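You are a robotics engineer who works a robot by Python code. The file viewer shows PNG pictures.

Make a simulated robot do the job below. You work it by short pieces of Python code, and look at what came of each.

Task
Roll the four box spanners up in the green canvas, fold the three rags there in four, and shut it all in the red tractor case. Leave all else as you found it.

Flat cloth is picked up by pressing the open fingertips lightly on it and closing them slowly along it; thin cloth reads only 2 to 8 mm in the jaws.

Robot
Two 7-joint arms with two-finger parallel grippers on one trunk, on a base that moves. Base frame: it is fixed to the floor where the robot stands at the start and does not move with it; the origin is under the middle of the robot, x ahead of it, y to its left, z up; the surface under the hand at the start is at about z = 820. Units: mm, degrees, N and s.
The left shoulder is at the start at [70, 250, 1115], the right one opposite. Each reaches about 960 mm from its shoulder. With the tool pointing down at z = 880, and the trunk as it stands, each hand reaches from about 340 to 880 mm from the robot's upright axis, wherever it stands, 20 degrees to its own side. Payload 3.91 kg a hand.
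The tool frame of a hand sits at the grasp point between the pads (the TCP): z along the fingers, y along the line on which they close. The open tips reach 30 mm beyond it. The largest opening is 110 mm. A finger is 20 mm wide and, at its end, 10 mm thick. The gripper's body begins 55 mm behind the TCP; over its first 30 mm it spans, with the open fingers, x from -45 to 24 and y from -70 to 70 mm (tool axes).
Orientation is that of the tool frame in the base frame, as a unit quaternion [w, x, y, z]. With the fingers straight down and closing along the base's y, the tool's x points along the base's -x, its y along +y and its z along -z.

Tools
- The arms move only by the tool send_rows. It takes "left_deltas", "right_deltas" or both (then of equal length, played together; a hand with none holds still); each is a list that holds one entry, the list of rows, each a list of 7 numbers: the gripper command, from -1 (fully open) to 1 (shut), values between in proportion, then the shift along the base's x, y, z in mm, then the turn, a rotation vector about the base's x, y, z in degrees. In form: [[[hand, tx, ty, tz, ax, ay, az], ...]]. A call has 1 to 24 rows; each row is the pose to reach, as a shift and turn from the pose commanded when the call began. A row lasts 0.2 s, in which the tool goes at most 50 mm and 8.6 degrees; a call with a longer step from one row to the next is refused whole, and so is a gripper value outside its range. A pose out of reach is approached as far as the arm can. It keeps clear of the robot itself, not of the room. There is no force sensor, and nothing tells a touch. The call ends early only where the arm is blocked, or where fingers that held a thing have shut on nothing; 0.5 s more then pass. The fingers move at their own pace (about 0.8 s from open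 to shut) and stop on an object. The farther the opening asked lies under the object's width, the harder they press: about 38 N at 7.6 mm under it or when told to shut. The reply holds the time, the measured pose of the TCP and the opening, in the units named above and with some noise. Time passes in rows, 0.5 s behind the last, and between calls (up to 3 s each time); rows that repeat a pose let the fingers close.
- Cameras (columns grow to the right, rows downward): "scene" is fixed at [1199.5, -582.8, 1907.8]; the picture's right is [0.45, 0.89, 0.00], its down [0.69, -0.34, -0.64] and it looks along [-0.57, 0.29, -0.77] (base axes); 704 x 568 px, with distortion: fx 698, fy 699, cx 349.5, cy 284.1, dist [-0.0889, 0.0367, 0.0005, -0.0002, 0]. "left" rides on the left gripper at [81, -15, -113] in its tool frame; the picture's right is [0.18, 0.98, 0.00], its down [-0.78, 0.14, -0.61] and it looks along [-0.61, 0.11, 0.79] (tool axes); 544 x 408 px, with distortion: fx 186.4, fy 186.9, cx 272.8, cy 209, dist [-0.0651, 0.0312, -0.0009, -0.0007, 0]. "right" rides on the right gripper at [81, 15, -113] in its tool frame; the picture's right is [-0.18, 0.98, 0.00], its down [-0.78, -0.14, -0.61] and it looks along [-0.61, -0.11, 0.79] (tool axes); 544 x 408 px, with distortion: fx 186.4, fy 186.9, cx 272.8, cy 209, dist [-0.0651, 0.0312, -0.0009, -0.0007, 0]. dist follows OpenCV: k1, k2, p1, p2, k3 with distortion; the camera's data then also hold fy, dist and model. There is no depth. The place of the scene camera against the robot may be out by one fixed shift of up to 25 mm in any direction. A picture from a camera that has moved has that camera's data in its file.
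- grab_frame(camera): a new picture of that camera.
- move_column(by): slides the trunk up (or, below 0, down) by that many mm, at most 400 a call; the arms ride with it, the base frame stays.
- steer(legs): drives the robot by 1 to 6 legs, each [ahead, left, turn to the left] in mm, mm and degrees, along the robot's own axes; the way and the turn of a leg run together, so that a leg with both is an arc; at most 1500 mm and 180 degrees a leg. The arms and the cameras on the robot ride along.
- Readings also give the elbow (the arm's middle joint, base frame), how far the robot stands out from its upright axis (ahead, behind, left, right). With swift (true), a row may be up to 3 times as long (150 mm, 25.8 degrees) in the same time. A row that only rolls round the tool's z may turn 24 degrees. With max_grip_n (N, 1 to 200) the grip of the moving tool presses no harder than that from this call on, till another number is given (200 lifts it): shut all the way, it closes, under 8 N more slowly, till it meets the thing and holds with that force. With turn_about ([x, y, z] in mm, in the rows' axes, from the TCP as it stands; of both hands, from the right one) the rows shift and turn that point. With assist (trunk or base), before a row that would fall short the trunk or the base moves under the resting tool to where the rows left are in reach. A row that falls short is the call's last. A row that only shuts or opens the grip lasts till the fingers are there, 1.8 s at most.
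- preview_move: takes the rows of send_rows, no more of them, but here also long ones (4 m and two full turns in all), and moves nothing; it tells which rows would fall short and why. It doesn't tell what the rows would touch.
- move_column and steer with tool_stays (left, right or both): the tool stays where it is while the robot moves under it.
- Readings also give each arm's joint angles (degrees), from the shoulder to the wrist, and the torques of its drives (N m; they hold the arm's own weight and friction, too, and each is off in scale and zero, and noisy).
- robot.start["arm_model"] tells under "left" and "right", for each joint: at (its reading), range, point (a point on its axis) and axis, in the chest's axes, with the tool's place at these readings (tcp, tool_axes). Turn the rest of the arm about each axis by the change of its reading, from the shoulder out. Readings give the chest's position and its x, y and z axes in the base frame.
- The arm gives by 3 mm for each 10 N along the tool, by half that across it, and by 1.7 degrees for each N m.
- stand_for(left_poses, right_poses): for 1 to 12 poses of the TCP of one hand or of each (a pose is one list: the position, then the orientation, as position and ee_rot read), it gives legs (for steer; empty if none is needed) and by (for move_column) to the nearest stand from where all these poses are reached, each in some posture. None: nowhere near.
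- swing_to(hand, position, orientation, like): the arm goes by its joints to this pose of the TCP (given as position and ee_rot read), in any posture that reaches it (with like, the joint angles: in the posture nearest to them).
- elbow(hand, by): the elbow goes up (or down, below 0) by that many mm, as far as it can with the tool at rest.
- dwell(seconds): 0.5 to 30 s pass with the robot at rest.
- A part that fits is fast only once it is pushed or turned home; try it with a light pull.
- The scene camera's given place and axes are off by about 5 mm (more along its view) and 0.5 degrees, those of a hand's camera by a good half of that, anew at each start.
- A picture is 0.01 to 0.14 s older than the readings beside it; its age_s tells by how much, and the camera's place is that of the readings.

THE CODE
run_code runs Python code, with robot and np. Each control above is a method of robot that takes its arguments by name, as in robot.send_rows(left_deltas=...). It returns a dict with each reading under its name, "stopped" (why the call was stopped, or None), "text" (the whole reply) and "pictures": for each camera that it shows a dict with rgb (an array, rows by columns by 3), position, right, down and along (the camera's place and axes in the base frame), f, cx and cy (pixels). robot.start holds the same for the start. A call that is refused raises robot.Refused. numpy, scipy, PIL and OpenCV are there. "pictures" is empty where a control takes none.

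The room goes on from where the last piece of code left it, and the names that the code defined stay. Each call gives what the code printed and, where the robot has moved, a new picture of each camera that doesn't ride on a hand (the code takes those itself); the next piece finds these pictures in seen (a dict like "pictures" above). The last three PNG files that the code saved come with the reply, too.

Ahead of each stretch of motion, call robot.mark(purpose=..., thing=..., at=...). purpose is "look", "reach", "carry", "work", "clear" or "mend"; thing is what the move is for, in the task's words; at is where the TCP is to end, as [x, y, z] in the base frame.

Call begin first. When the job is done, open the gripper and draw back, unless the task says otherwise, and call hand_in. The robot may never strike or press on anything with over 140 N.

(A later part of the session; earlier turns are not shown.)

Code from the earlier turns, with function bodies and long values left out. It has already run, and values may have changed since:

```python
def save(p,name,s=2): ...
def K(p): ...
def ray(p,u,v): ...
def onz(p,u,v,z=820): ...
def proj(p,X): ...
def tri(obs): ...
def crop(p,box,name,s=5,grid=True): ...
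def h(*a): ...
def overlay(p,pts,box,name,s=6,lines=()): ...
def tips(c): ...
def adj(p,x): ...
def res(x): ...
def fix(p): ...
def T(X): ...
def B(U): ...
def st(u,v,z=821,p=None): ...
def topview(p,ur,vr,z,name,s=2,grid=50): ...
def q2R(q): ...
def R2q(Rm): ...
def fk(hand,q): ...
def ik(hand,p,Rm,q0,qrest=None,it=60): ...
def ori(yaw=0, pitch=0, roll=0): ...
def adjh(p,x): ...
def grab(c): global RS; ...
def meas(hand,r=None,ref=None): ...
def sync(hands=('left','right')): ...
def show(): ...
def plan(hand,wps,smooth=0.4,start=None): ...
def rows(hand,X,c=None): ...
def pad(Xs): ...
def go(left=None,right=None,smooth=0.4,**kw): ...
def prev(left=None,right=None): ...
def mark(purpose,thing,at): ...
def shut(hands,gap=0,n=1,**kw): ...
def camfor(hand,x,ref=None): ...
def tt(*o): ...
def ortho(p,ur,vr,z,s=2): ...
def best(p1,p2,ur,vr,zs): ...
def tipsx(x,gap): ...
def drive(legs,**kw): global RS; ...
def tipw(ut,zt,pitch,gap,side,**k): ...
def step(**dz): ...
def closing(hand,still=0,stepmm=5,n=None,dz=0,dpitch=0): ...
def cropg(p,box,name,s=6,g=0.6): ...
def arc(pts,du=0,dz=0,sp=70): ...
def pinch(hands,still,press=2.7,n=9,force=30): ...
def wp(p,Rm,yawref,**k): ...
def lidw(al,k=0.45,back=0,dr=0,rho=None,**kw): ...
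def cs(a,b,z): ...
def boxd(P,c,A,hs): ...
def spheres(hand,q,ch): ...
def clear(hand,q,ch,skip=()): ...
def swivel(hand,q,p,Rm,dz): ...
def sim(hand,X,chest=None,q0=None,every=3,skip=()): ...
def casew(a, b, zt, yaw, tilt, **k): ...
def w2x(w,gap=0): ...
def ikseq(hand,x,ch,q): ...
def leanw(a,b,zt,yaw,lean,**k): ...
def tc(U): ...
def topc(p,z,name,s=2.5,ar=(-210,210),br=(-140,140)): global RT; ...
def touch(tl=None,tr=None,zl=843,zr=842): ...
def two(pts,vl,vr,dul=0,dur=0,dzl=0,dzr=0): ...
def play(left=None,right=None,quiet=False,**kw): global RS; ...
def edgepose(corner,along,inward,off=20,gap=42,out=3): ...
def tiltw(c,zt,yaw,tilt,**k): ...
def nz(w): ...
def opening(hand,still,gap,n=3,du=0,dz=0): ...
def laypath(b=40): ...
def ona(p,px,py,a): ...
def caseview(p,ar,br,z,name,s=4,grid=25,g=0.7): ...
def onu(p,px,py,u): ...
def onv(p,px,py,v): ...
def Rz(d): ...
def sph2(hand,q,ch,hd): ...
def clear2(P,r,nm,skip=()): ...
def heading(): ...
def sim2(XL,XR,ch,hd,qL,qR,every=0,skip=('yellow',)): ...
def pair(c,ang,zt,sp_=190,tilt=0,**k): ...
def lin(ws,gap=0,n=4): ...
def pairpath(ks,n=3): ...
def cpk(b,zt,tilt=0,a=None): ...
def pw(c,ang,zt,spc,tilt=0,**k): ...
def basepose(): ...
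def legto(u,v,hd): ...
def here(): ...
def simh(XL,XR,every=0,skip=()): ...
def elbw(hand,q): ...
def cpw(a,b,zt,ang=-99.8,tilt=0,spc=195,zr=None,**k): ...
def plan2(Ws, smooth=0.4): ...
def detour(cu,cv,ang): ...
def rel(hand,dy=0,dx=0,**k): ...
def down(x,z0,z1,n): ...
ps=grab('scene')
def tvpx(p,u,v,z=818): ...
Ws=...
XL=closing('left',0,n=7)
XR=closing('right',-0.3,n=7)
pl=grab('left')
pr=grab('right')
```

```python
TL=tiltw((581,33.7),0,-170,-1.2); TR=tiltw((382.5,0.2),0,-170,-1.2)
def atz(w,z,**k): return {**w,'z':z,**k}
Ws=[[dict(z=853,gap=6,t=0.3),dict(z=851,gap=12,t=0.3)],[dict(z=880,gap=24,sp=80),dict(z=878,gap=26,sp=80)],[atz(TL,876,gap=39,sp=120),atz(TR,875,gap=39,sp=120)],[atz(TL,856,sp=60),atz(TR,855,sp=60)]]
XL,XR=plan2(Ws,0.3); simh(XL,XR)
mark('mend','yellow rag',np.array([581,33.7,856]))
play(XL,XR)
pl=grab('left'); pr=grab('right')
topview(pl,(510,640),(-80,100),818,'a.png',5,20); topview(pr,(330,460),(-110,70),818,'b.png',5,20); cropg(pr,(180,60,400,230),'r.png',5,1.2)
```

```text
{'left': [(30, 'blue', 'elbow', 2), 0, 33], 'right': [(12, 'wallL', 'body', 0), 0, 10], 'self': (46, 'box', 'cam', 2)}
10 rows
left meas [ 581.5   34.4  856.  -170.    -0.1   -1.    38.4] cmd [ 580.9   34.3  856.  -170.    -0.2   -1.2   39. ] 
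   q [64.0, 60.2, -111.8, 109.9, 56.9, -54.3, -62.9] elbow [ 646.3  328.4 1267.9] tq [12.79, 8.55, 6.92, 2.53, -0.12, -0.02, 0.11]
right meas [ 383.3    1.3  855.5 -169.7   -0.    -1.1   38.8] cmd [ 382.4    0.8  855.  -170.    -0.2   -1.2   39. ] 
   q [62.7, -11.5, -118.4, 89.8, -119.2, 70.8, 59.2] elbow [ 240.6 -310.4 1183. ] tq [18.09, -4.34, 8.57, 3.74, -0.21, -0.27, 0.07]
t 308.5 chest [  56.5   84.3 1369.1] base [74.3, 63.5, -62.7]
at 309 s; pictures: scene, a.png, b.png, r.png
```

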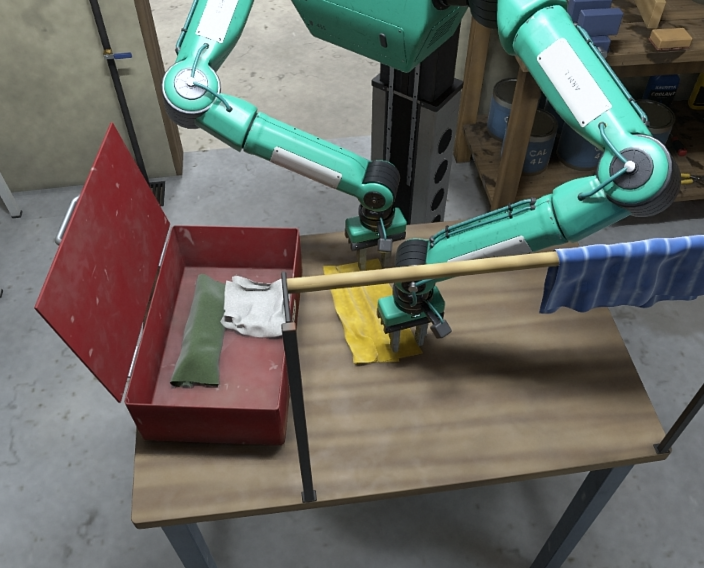

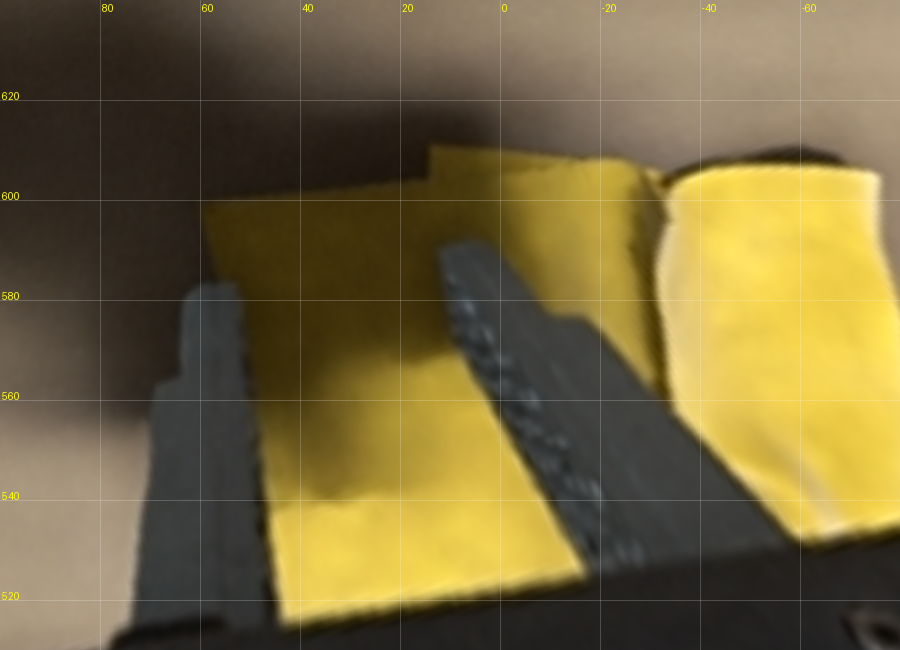

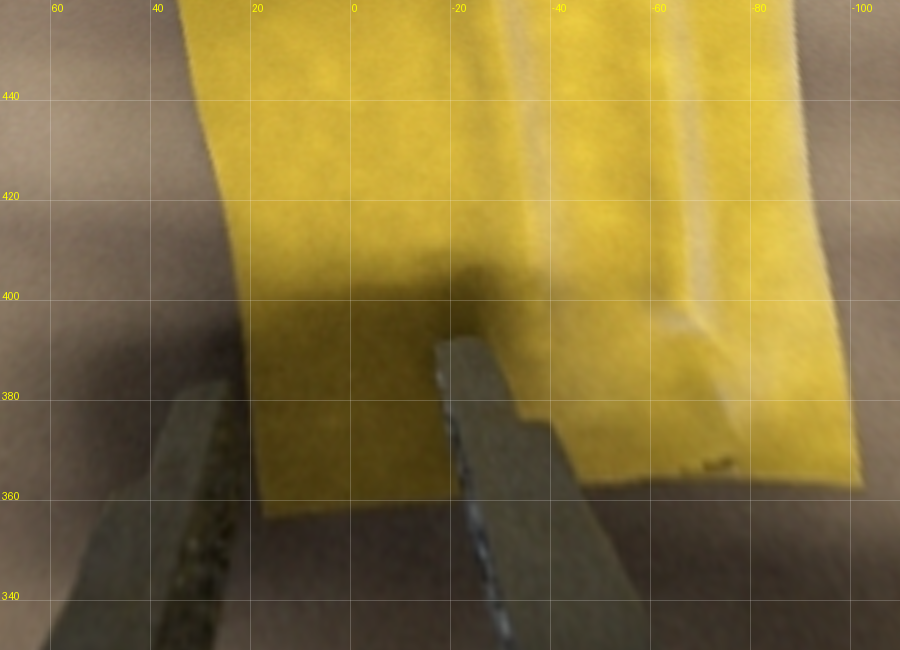

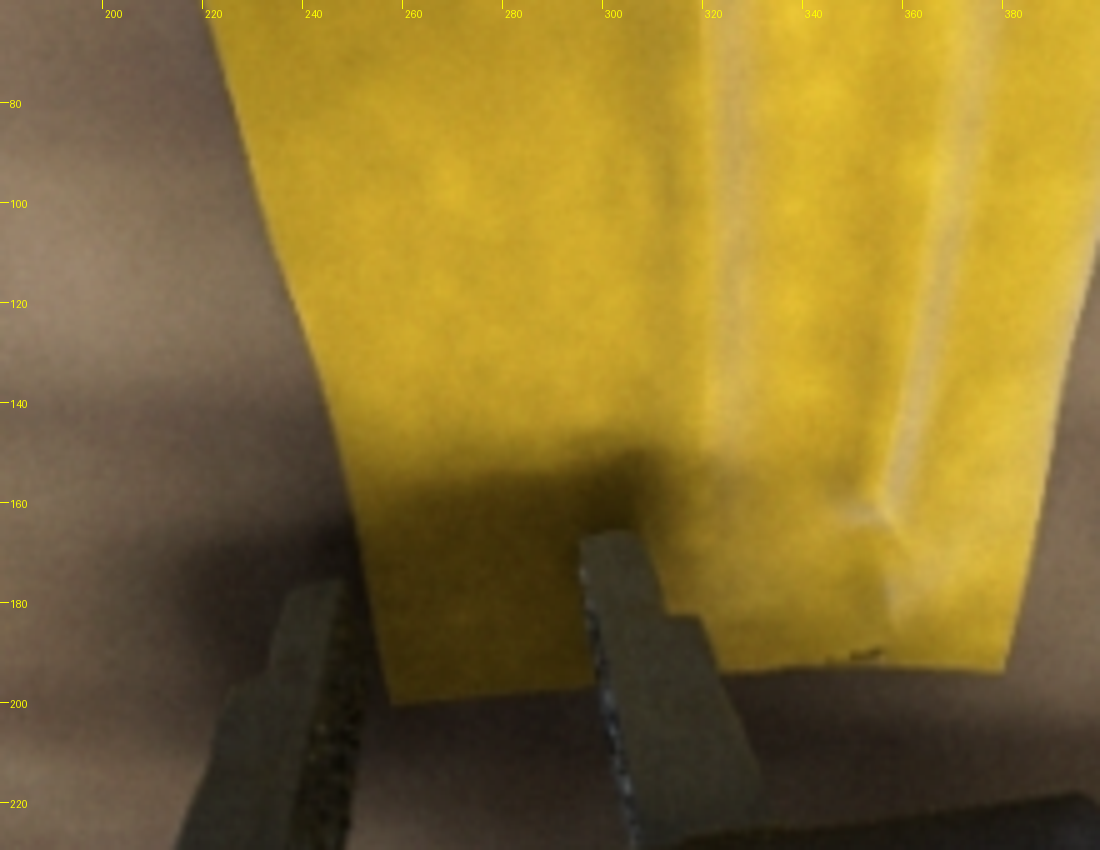

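```python
mark('mend','yellow rag',np.array([580,40,847]))
Ws=[[rel('left',-6,z=854.5,t=0.3),dict(z=853.5,t=0.3)],[dict(z=846.3,sp=22),dict(z=844.6,sp=22)]]
XL,XR=plan2(Ws,0.2)
play(XL,XR)
XL=closing('left',1,n=8); XR=closing('right',1,n=8)
play(XL,XR,max_grip_n=30)
pl=grab('left'); pr=grab('right')
topview(pl,(510,640),(-80,100),818,'a.png',5,20); topview(pr,(330,460),(-110,70),818,'b.png',5,20)
```

```text
5 rows
left meas [ 580.    39.6  850.  -169.9   -0.3   -1.5   38.2] cmd [ 579.8   40.2  846.3 -170.    -0.2   -1.2   39. ] 
   q [64.2, 60.2, -113.4, 109.5, 55.9, -52.4, -62.1] elbow [ 646.1  328.3 1269. ] tq [10.05, 6.85, 4.2, 1.23, 0.07, 0.24, 0.01]
right meas [ 382.9    1.4  846.8 -170.1   -0.    -1.4   38.6] cmd [ 382.4    0.8  844.6 -170.    -0.2   -1.2   39. ] 
   q [61.9, -11.7, -118.9, 88.4, -119.7, 70.4, 59.2] elbow [ 240.3 -306.2 1179. ] tq [15.33, -3.82, 6.05, 2.12, -0.09, -0.21, 0.04]
t 310.0 chest [  54.8   84.8 1369.9] base [74.3, 63.5, -62.7]
8 rows
left meas [ 582.8   23.2  849.9 -169.7   -0.2   -1.5    2. ] cmd [ 582.8   23.4  846.3 -170.    -0.2   -1.2    0. ] 
   q [64.5, 58.3, -112.6, 108.0, 57.4, -53.0, -62.3] elbow [ 649.2  315.5 1265. ] tq [10.42, 7.51, 4.43, 0.71, -0.3, -0.08, 0.09]
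right meas [ 385.7  -14.5  847.5 -169.9   -0.2   -1.1    8.8] cmd [ 385.4  -16.2  844.6 -170.    -0.2   -1.2    0. ] 
   q [62.7, -9.9, -118.6, 89.0, -119.3, 69.5, 57.6] elbow [ 235.4 -319.8 1182. ] tq [17.45, -2.03, 6.11, 1.76, -0.14, 0.12, -0.03]
t 312.3 chest [  54.7   84.9 1369.7] base [74.3, 63.5, -62.7]
at 312 s; pictures: scene, a.png, b.png
```

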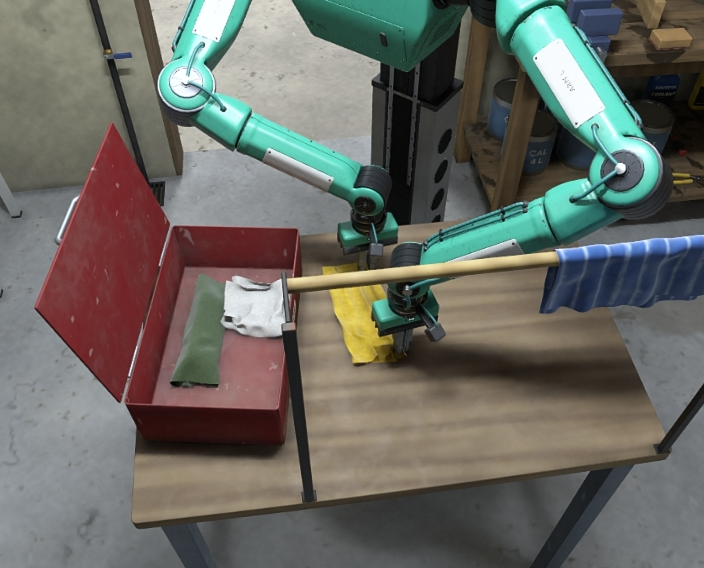

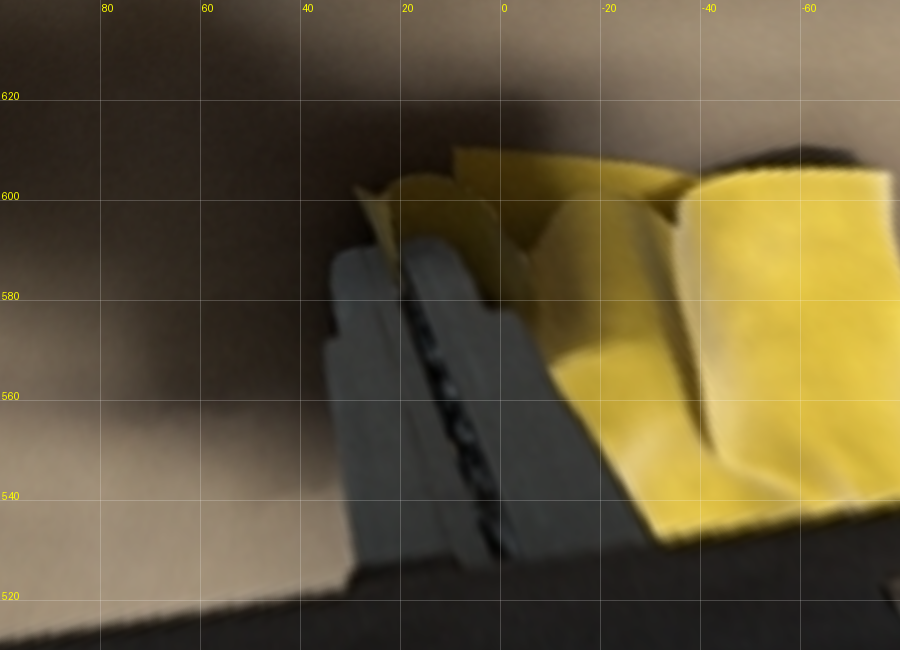

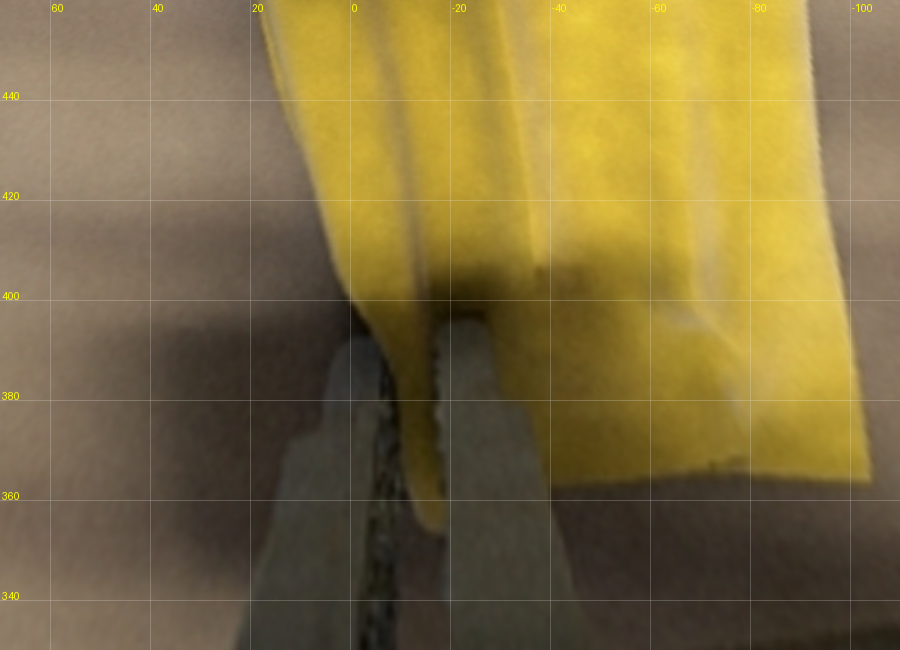

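```python
r=robot.grab_frame(camera='right'); print(r.keys()); print(r['text'][:700])
pr=grab('right'); cropg(pr,(200,100,380,230),'r.png',6,0.6)
```

```text
dict_keys(['stopped', 'text', 'taken', 'pictures'])
taken
at 312 s; pictures: r.png
```

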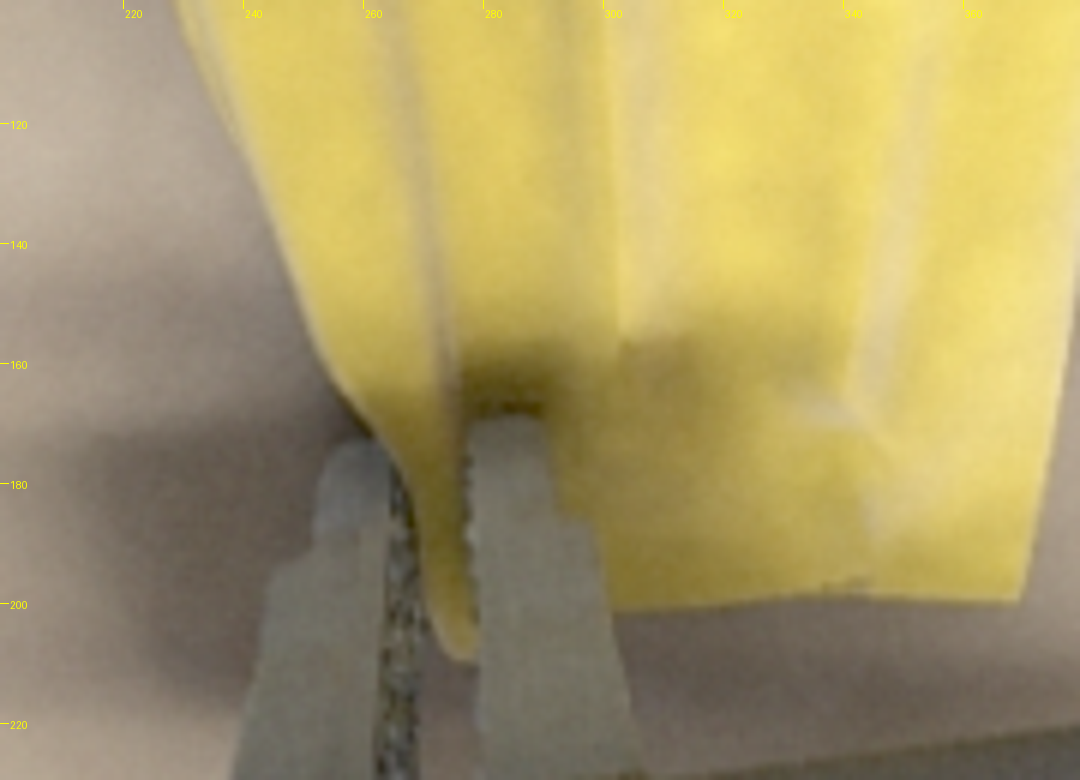

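```python
mark('mend','yellow rag',np.array([490,-10,900]))
Ws=[[dict(z=853,t=0.7),dict(z=852,t=0.7)],[rel('left',8,z=885,sp=60),rel('right',8,z=884,sp=60)]]
XL,XR=plan2(Ws,0.2)
play(XL,XR,max_grip_n=30)
pl=grab('left'); pr=grab('right'); ps=grab('scene')
cropg(pl,(190,90,400,230),'l.png',5,0.6); cropg(pr,(180,60,400,230),'r.png',5,0.6); cropg(ps,(310,230,470,390),'c.png',5,0.7)
```

```text
8 rows
left meas [ 584.3   15.5  885.  -169.7   -0.1   -1.4    1.9] cmd [ 584.2   15.5  885.  -170.    -0.2   -1.2    0. ] 
   q [67.4, 59.9, -111.0, 111.8, 59.7, -57.1, -62.8] elbow [ 651.   322.6 1279.9] tq [13.1, 7.41, 7.38, 2.43, -0.08, 0.0, 0.07]
right meas [ 388.   -24.3  884.2 -169.9   -0.    -1.4    8.8] cmd [ 386.8  -24.1  884.  -170.    -0.2   -1.2    0. ] 
   q [66.2, -8.5, -116.1, 93.7, -117.3, 72.5, 58.4] elbow [ 238.2 -334.5 1203. ] tq [18.73, -3.32, 8.96, 3.7, -0.02, -0.05, 0.05]
t 314.5 chest [  56.5   84.3 1369.6] base [74.3, 63.5, -62.7]
at 315 s; pictures: scene, l.png, r.png, c.png
```

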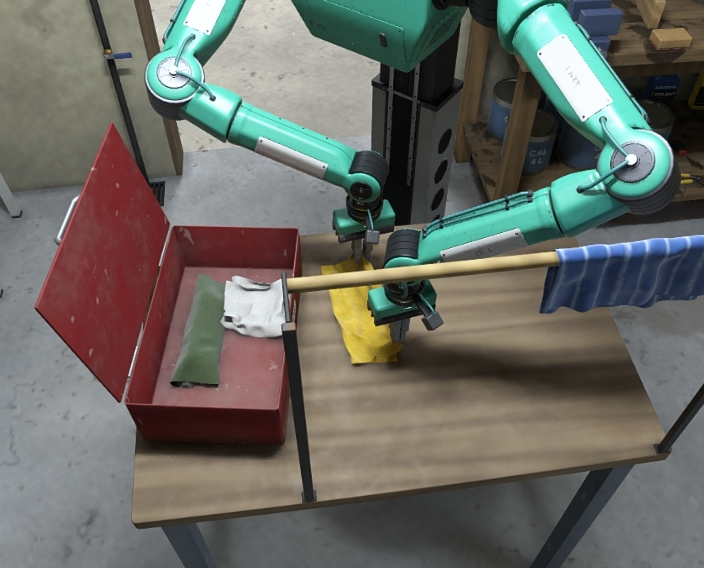

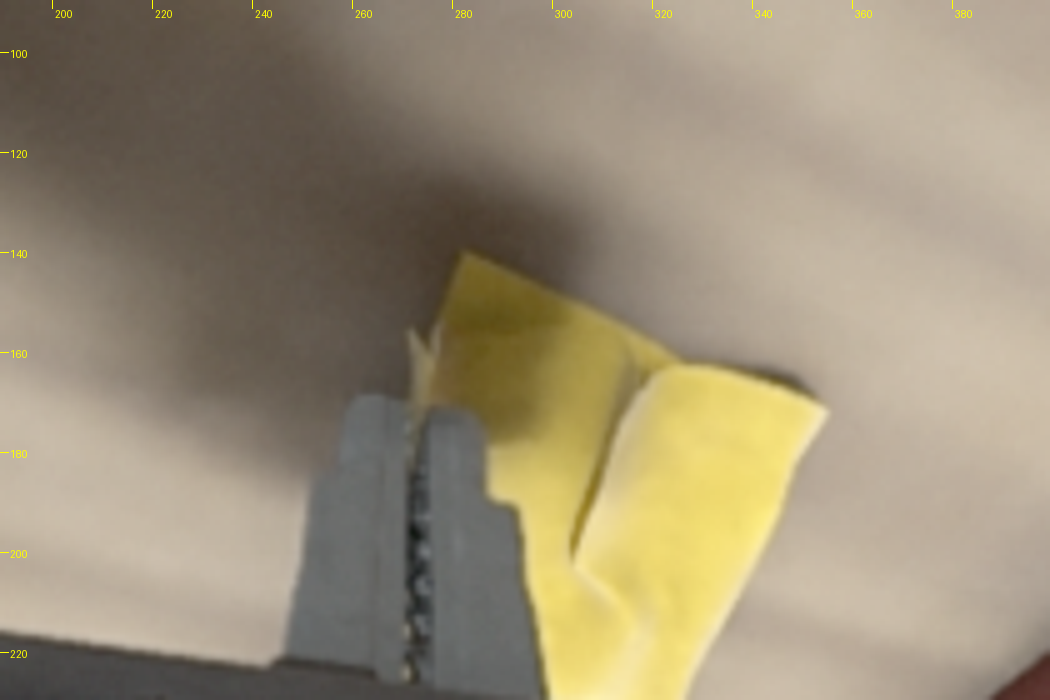

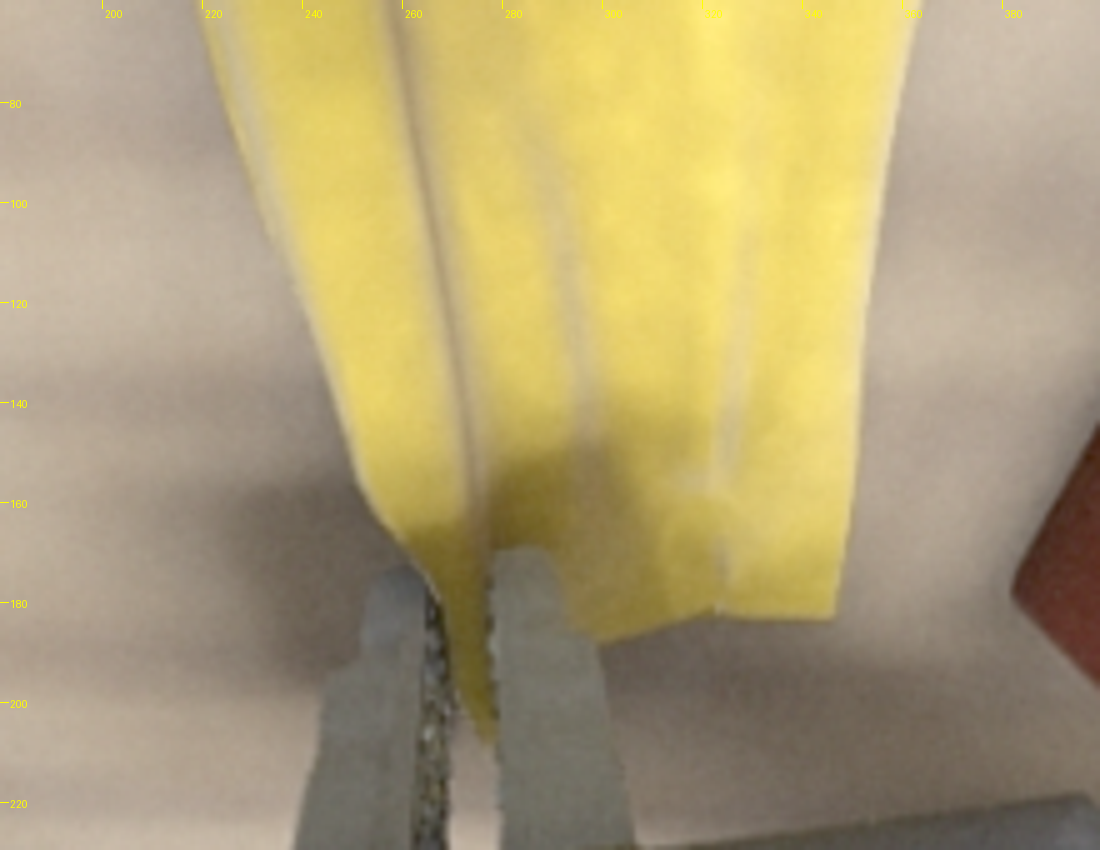

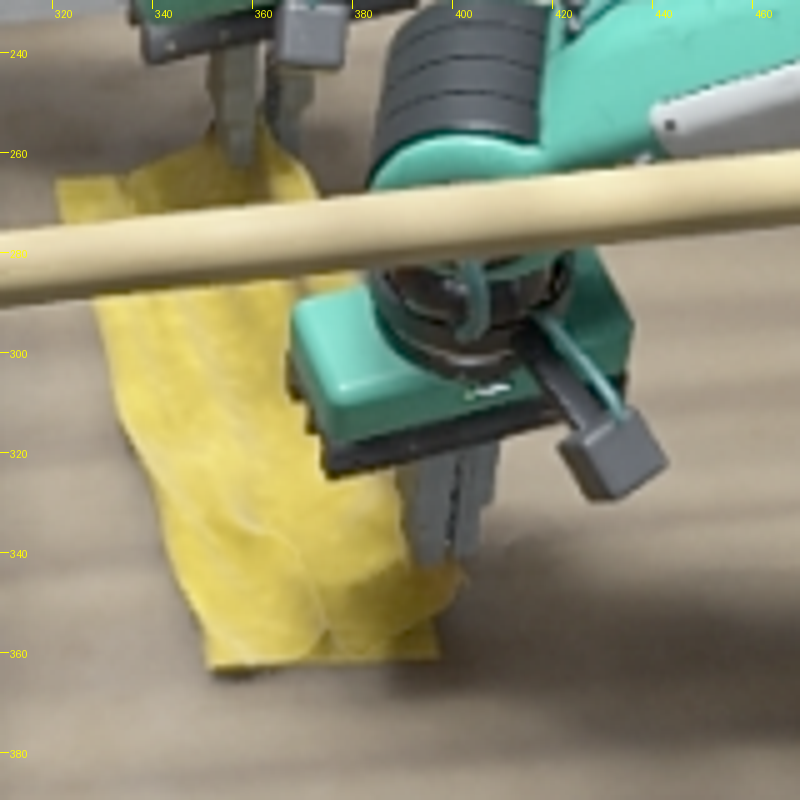

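```python
mark('mend','yellow rag',np.array([490,-10,990]))
Ws=[[rel('left',5,z=965,pitch=0,roll=0,sp=90),rel('right',5,z=964,pitch=0,roll=0,sp=90)]]
XL,XR=plan2(Ws,0.3); simh(XL,XR)
play(XL,XR,max_grip_n=30)
pl=grab('left'); pr=grab('right'); ps=grab('scene')
cropg(pl,(190,70,400,230),'l.png',5,0.6); cropg(pr,(180,40,400,230),'r.png',5,0.6); cropg(ps,(300,200,470,390),'c.png',5,0.7)
```

```text
{'left': [(33, 'blue', 'elbow', 1), 0, 25], 'right': [(53, 'lid', 'elbow', 3), 0, 15], 'self': (50, 'box', 'cam', 5)}
6 rows
left meas [ 585.3   10.5  964.7 -170.     0.2   -0.2    1.9] cmd [ 585.1   10.6  965.  -170.     0.     0.     0. ] 
   q [75.4, 63.7, -109.0, 119.1, 67.1, -65.8, -64.7] elbow [ 651.8  339.6 1314.9] tq [13.1, 4.36, 8.11, 1.63, -0.06, -0.03, 0.08]
right meas [ 388.3  -28.7  964.1 -169.9   -0.    -0.1    8.8] cmd [ 387.7  -29.   964.  -170.     0.     0.     0. ] 
   q [72.3, -6.3, -109.5, 101.9, -111.6, 77.4, 59.7] elbow [ 242.  -358.5 1243.9] tq [19.82, -2.78, 9.68, 2.52, -0.05, -0.1, -0.01]
t 316.5 chest [  56.5   84.2 1369.8] base [74.3, 63.5, -62.7]
at 317 s; pictures: scene, l.png, r.png, c.png
```

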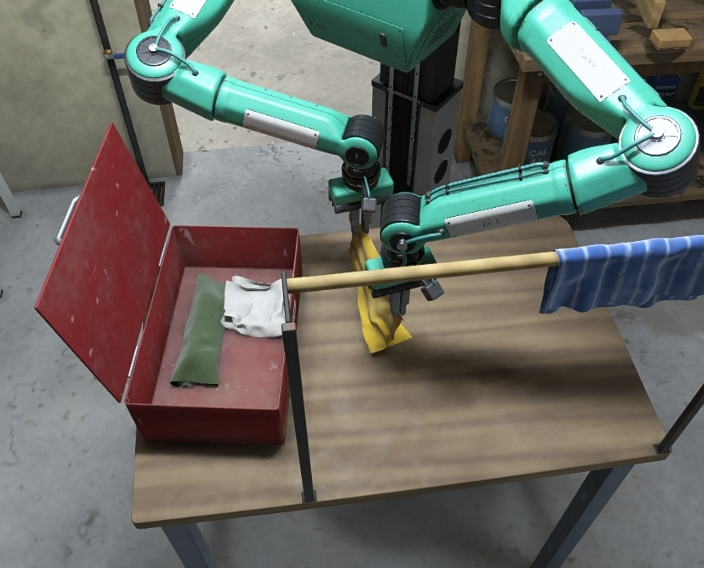

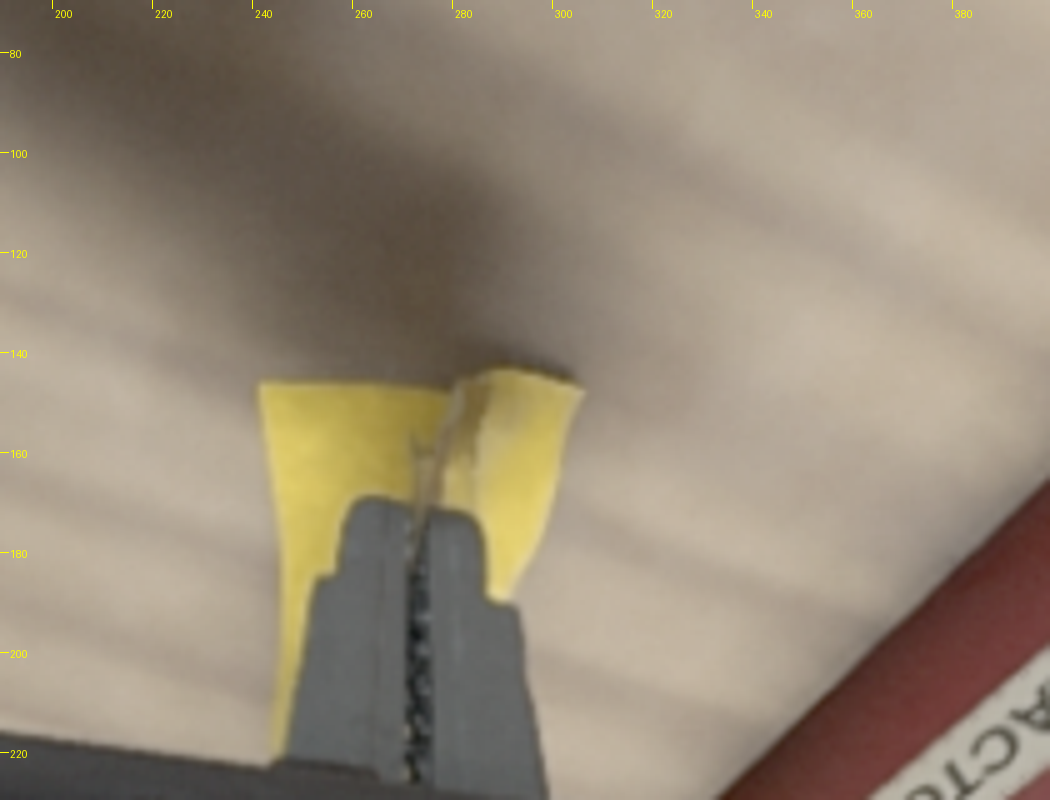

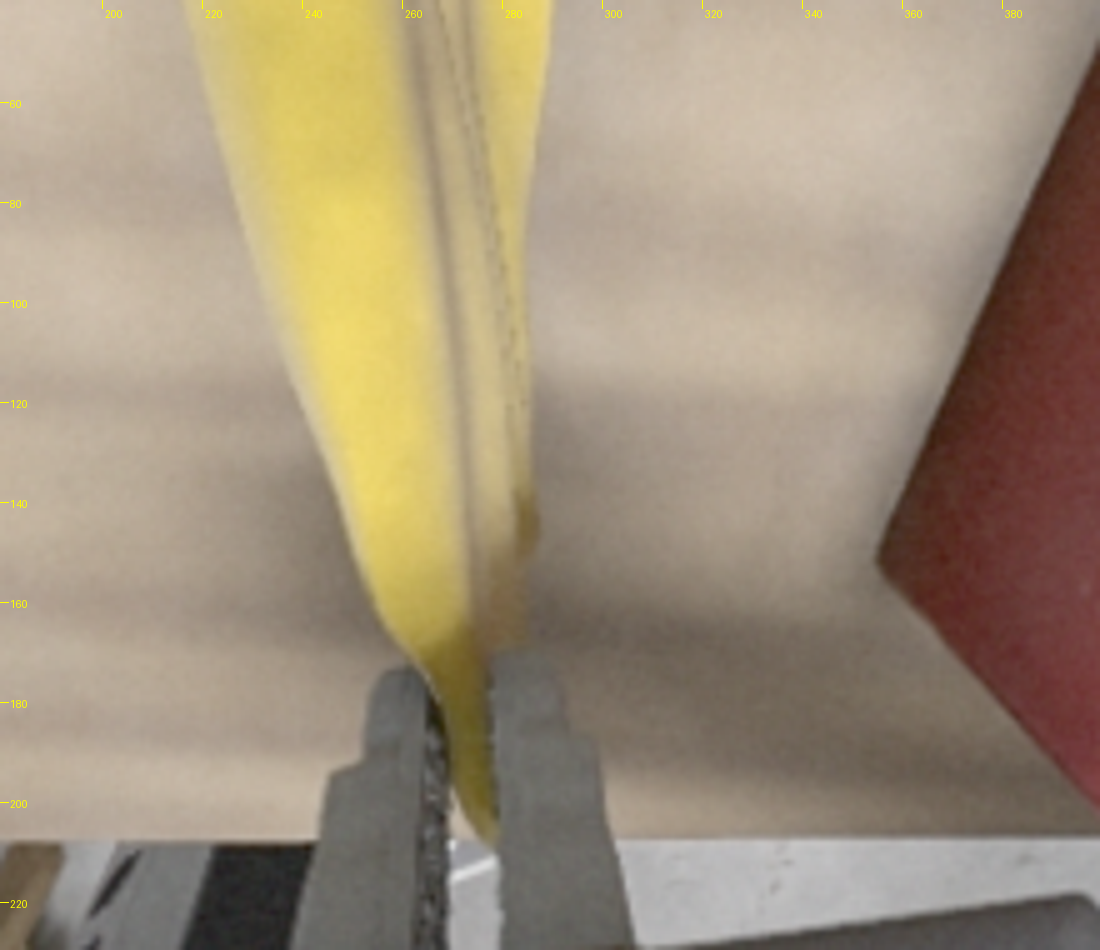

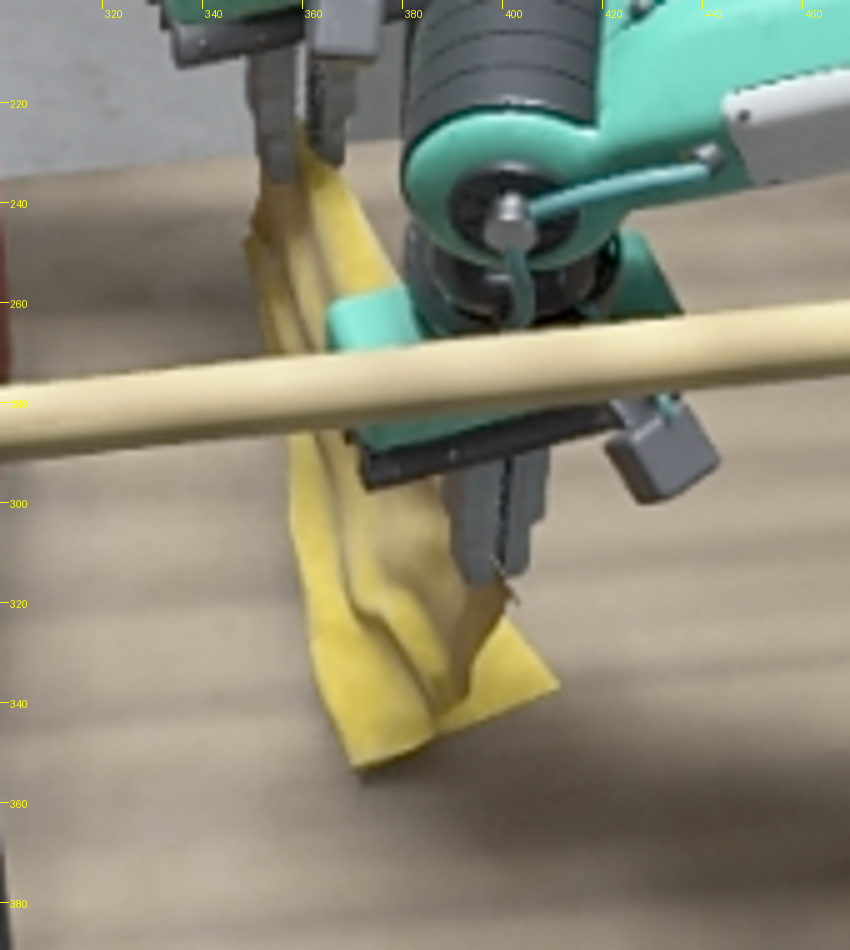

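```python
Ws=[[rel('left',-12,z=940,sp=70),rel('right',-12,z=939,sp=70)],[rel('left',-72,z=874,sp=80),rel('right',-72,z=872,sp=80)],[rel('left',-88,z=862,sp=50),rel('right',-86,z=858,sp=50)]]
XL,XR=plan2(Ws,0.3); simh(XL,XR,every=4); prev(XL,XR)
mark('mend','yellow rag',XR[-1,:3])
play(XL,XR,max_grip_n=30)
pl=grab('left'); pr=grab('right'); ps=grab('scene')
topview(pl,(480,640),(-60,140),818,'a.png',5,20); topview(pr,(320,480),(-70,130),818,'b.png',5,20)
```

```text
0  l [  75.   63. -109.  118.   67.  -65.  -64.] e0 (35, 'blue', 'elbow') r [  72.   -6. -110.  101. -112.   77.   59.] e0 (53, 'lid', 'elbow') 50
4  l [  70.   65. -112.  117.   61.  -60.  -64.] e0 (41, 'blue', 'elbow') r [  66.  -10. -114.   96. -116.   75.   61.] e0 (66, 'lid', 'elbow') 50
8  l [  65.   67. -115.  115.   55.  -54.  -63.] e0 (49, 'blue', 'elbow') r [  61.  -15. -118.   90. -119.   73.   62.] e0 (94, 'lid', 'elbow') 49
11  l [  64.   67. -115.  115.   53.  -52.  -63.] e0 (51, 'blue', 'elbow') r [  60.  -16. -119.   88. -120.   72.   63.] e0 (101, 'lid', 'elbow') 49
{'left': [(35, 'blue', 'elbow', 0), 0, 26], 'right': [(53, 'lid', 'elbow', 0), 0, 7], 'self': (49, 'box', 'cam', 8)}
every row is in reach
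12 rows
left meas [ 569.4   97.2  861.3 -169.9    0.3   -0.2    1.9] cmd [ 569.8   97.3  862.  -170.     0.     0.     0. ] 
   q [63.8, 67.8, -115.2, 115.3, 53.4, -52.3, -63.3] elbow [ 632.9  376.5 1288. ] tq [10.69, 9.27, 6.44, 3.46, 0.06, -0.27, 0.04]
right meas [ 373.5   55.3  857.9 -169.9    0.1    0.1    8.8] cmd [ 372.7   55.7  858.  -170.     0.     0.     0. ] 
   q [57.4, -15.3, -116.4, 88.2, -122.1, 74.6, 61.3] elbow [ 241.  -274.5 1156.9] tq [15.81, -6.32, 8.52, 4.25, -0.08, -0.2, 0.05]
t 319.5 chest [  56.3   84.8 1369.9] base [74.3, 63.5, -62.7]
at 319 s; pictures: scene, a.png, b.png
```

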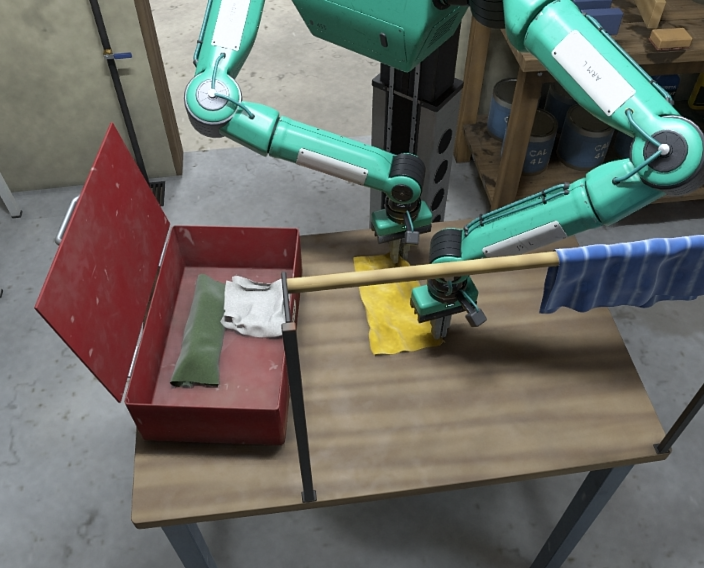

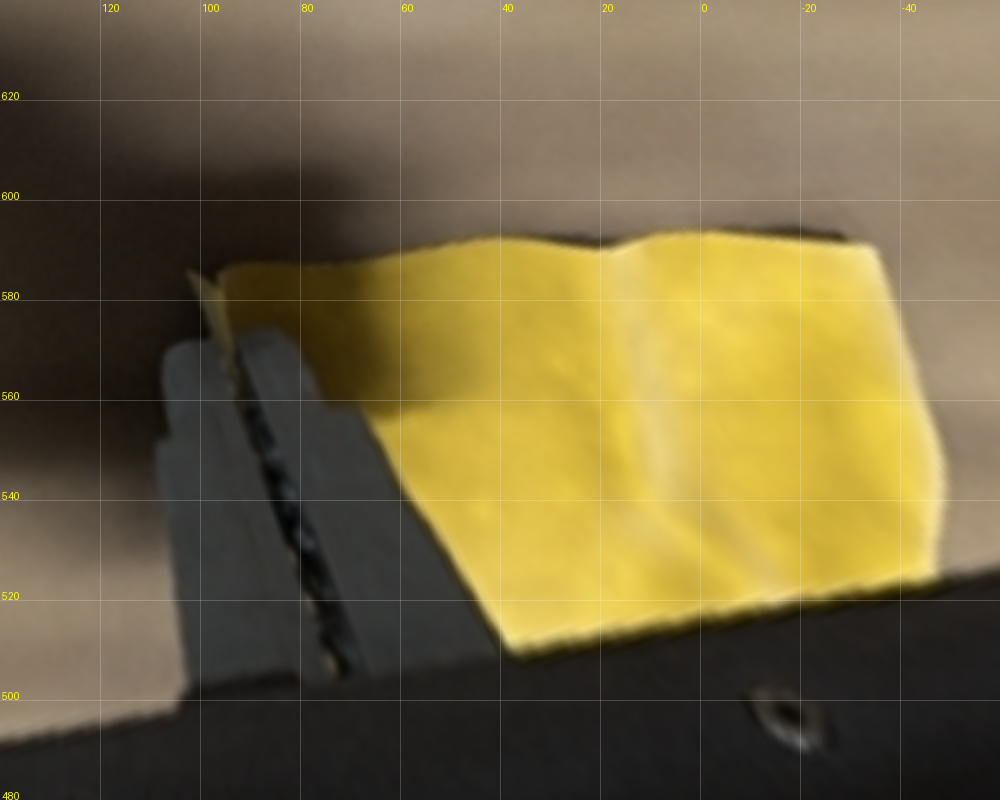

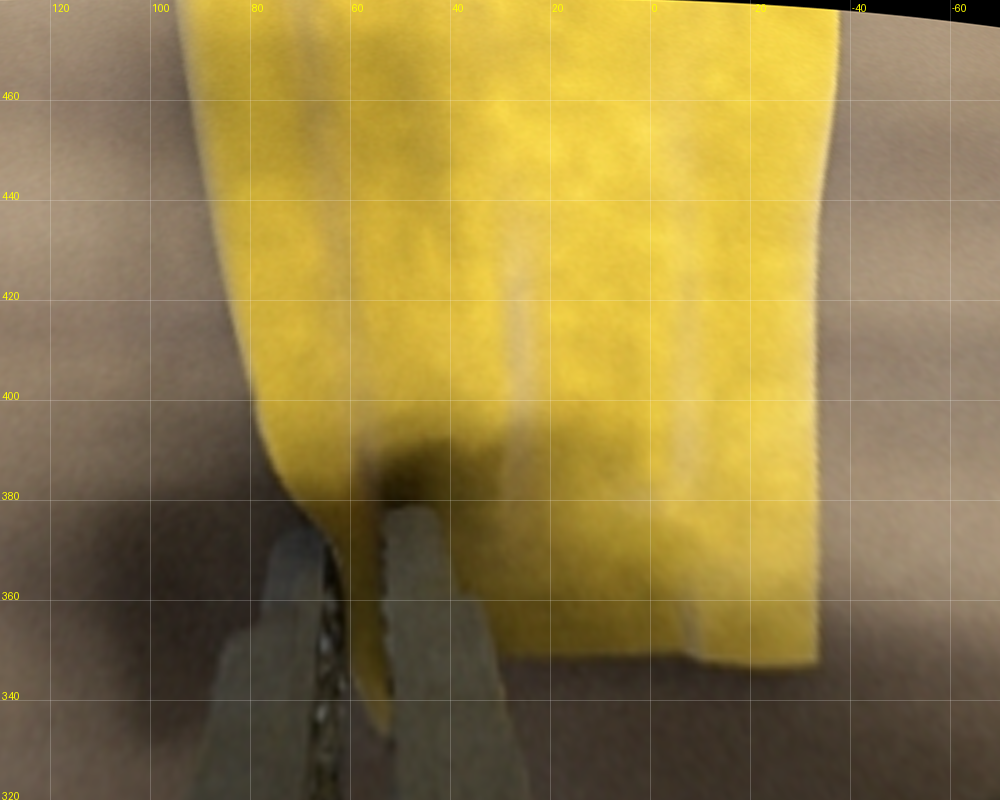

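```python
XR=opening('right',1,42,n=4,dz=5)
XR=np.vstack([XR,plan('right',[dict(u=XR[-1,0]-10,z=875,sp=60)],0.2,start=XR[-1])])
mark('mend','yellow rag',XR[-1,:3])
play(None,XR)
pr=grab('right'); ps=grab('scene')
topview(pr,(300,460),(-60,140),818,'b.png',5,20); cropg(pr,(180,60,400,230),'r.png',5,0.8); cropg(ps,(340,230,470,370),'c.png',6,0.7)
```

```text
7 rows
left meas [ 569.6   97.1  861.5 -169.9    0.2   -0.2    1.9] cmd [ 569.8   97.3  862.  -170.     0.     0.     0. ] 
   q [63.7, 67.8, -115.2, 115.3, 53.4, -52.3, -63.3] elbow [ 633.1  376.6 1289. ] tq [10.44, 10.01, 6.19, 2.68, 0.05, -0.18, 0.01]
right meas [ 361.1   72.6  875.  -169.9   -0.1    0.    41.8] cmd [ 359.8   72.   875.  -170.     0.     0.    42. ] 
   q [56.2, -15.7, -114.9, 91.1, -123.8, 78.2, 63.7] elbow [ 239.2 -268.7 1151.9] tq [14.79, -7.27, 8.35, 4.12, -0.13, -0.23, 0.03]
t 321.1 chest [  56.2   85.  1370.3] base [74.3, 63.5, -62.7]
at 321 s; pictures: scene, b.png, r.png, c.png
```

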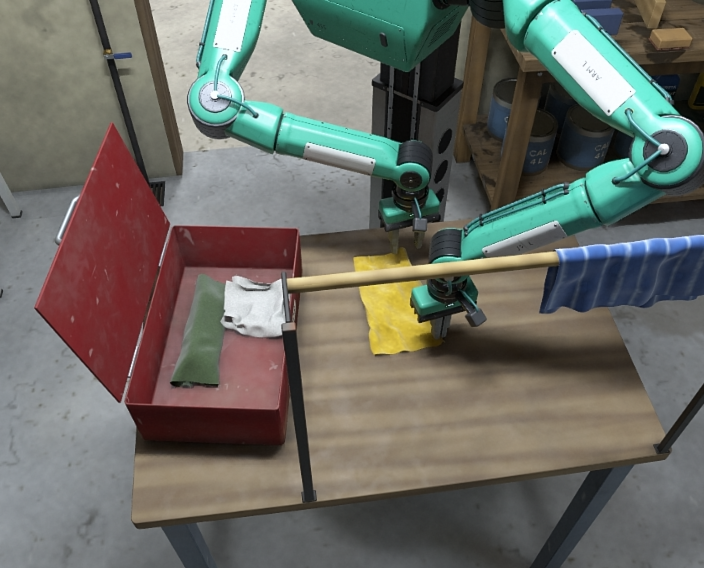

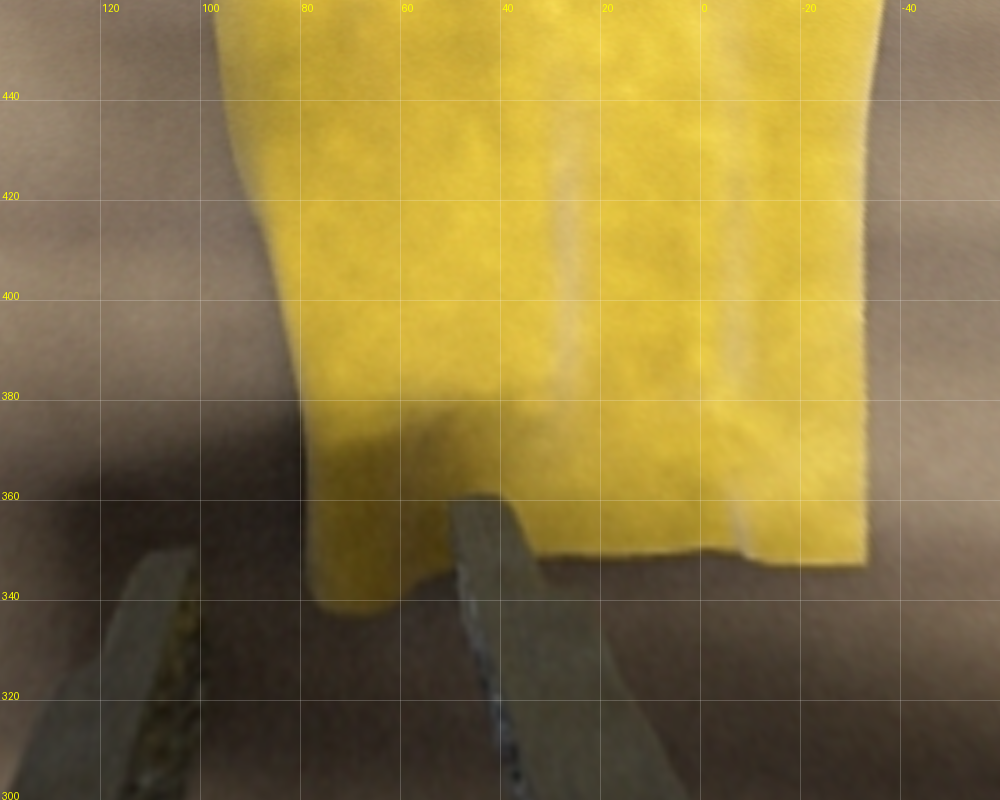

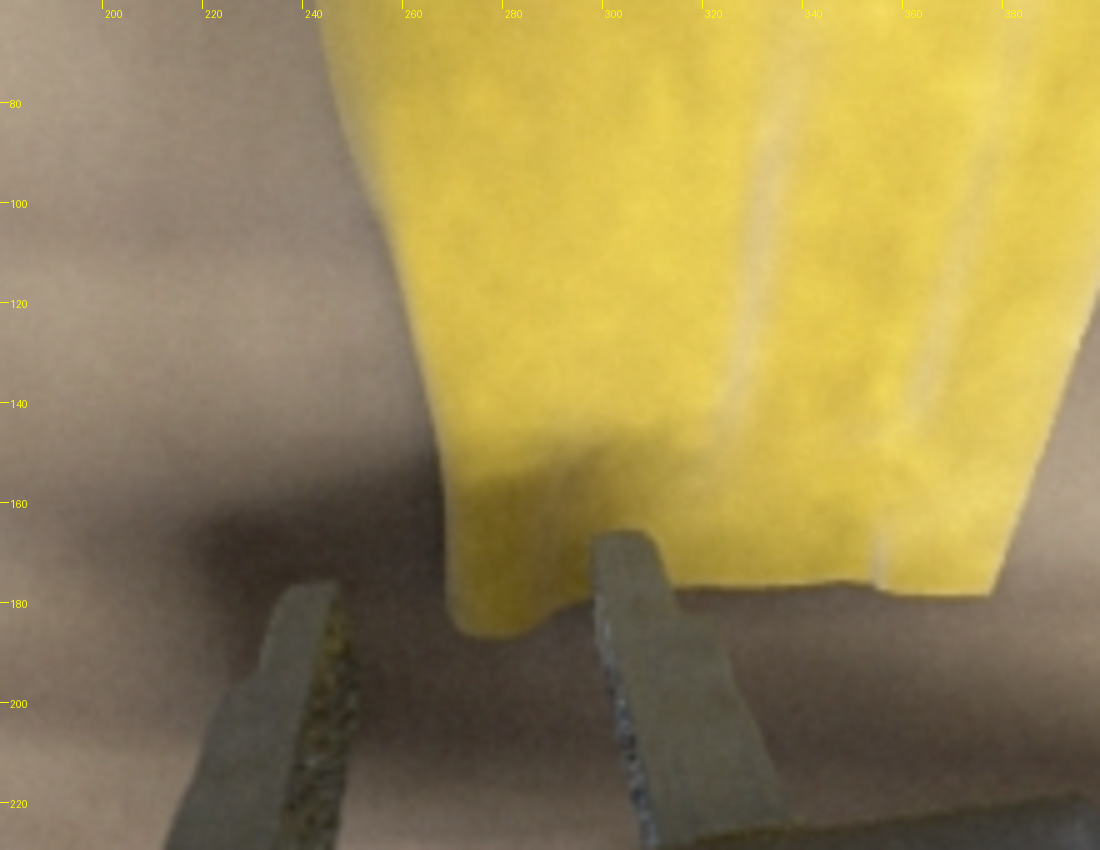

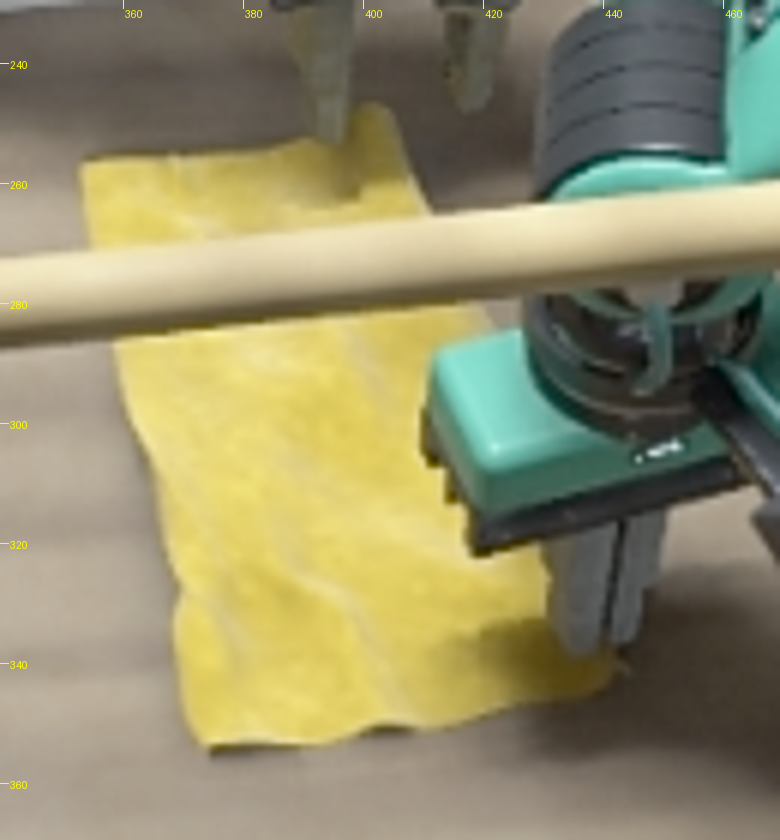

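```python
XR=plan('right',[dict(u=351,v=67,z=868,sp=50),dict(z=850.5,sp=35)],0.2)
mark('mend','yellow rag',XR[-1,:3])
play(None,XR,quiet=True)
pr=grab('right'); cropg(pr,(190,100,380,230),'a.png',5,0.7)
play(None,closing('right',0,n=7),max_grip_n=30)
pr=grab('right'); cropg(pr,(190,100,380,230),'r.png',5,0.7)
```

```text
7 rows
left meas [ 569.5   97.2  861.5 -169.9    0.3   -0.2    1.9] cmd [ 569.8   97.3  862.  -170.     0.     0.     0. ] 
   q [63.7, 67.8, -115.2, 115.3, 53.4, -52.3, -63.3] elbow [ 633.1  376.6 1289. ] tq [9.8, 8.86, 6.73, 2.67, 0.02, -0.24, 0.01]
right meas [ 351.6   67.3  850.7 -169.9    0.2   -0.2    1.9] cmd [ 351.    67.   850.5 -170.     0.     0.     0. ] 
   q [54.5, -14.8, -116.9, 89.9, -125.4, 76.4, 63.4] elbow [ 231.  -269.4 1141. ] tq [15.05, -7.0, 7.92, 4.39, -0.05, -0.21, 0.0]
t 325.5 chest [  56.1   84.9 1370.3] base [74.3, 63.5, -62.7]
at 325 s; pictures: scene, a.png, r.png
```

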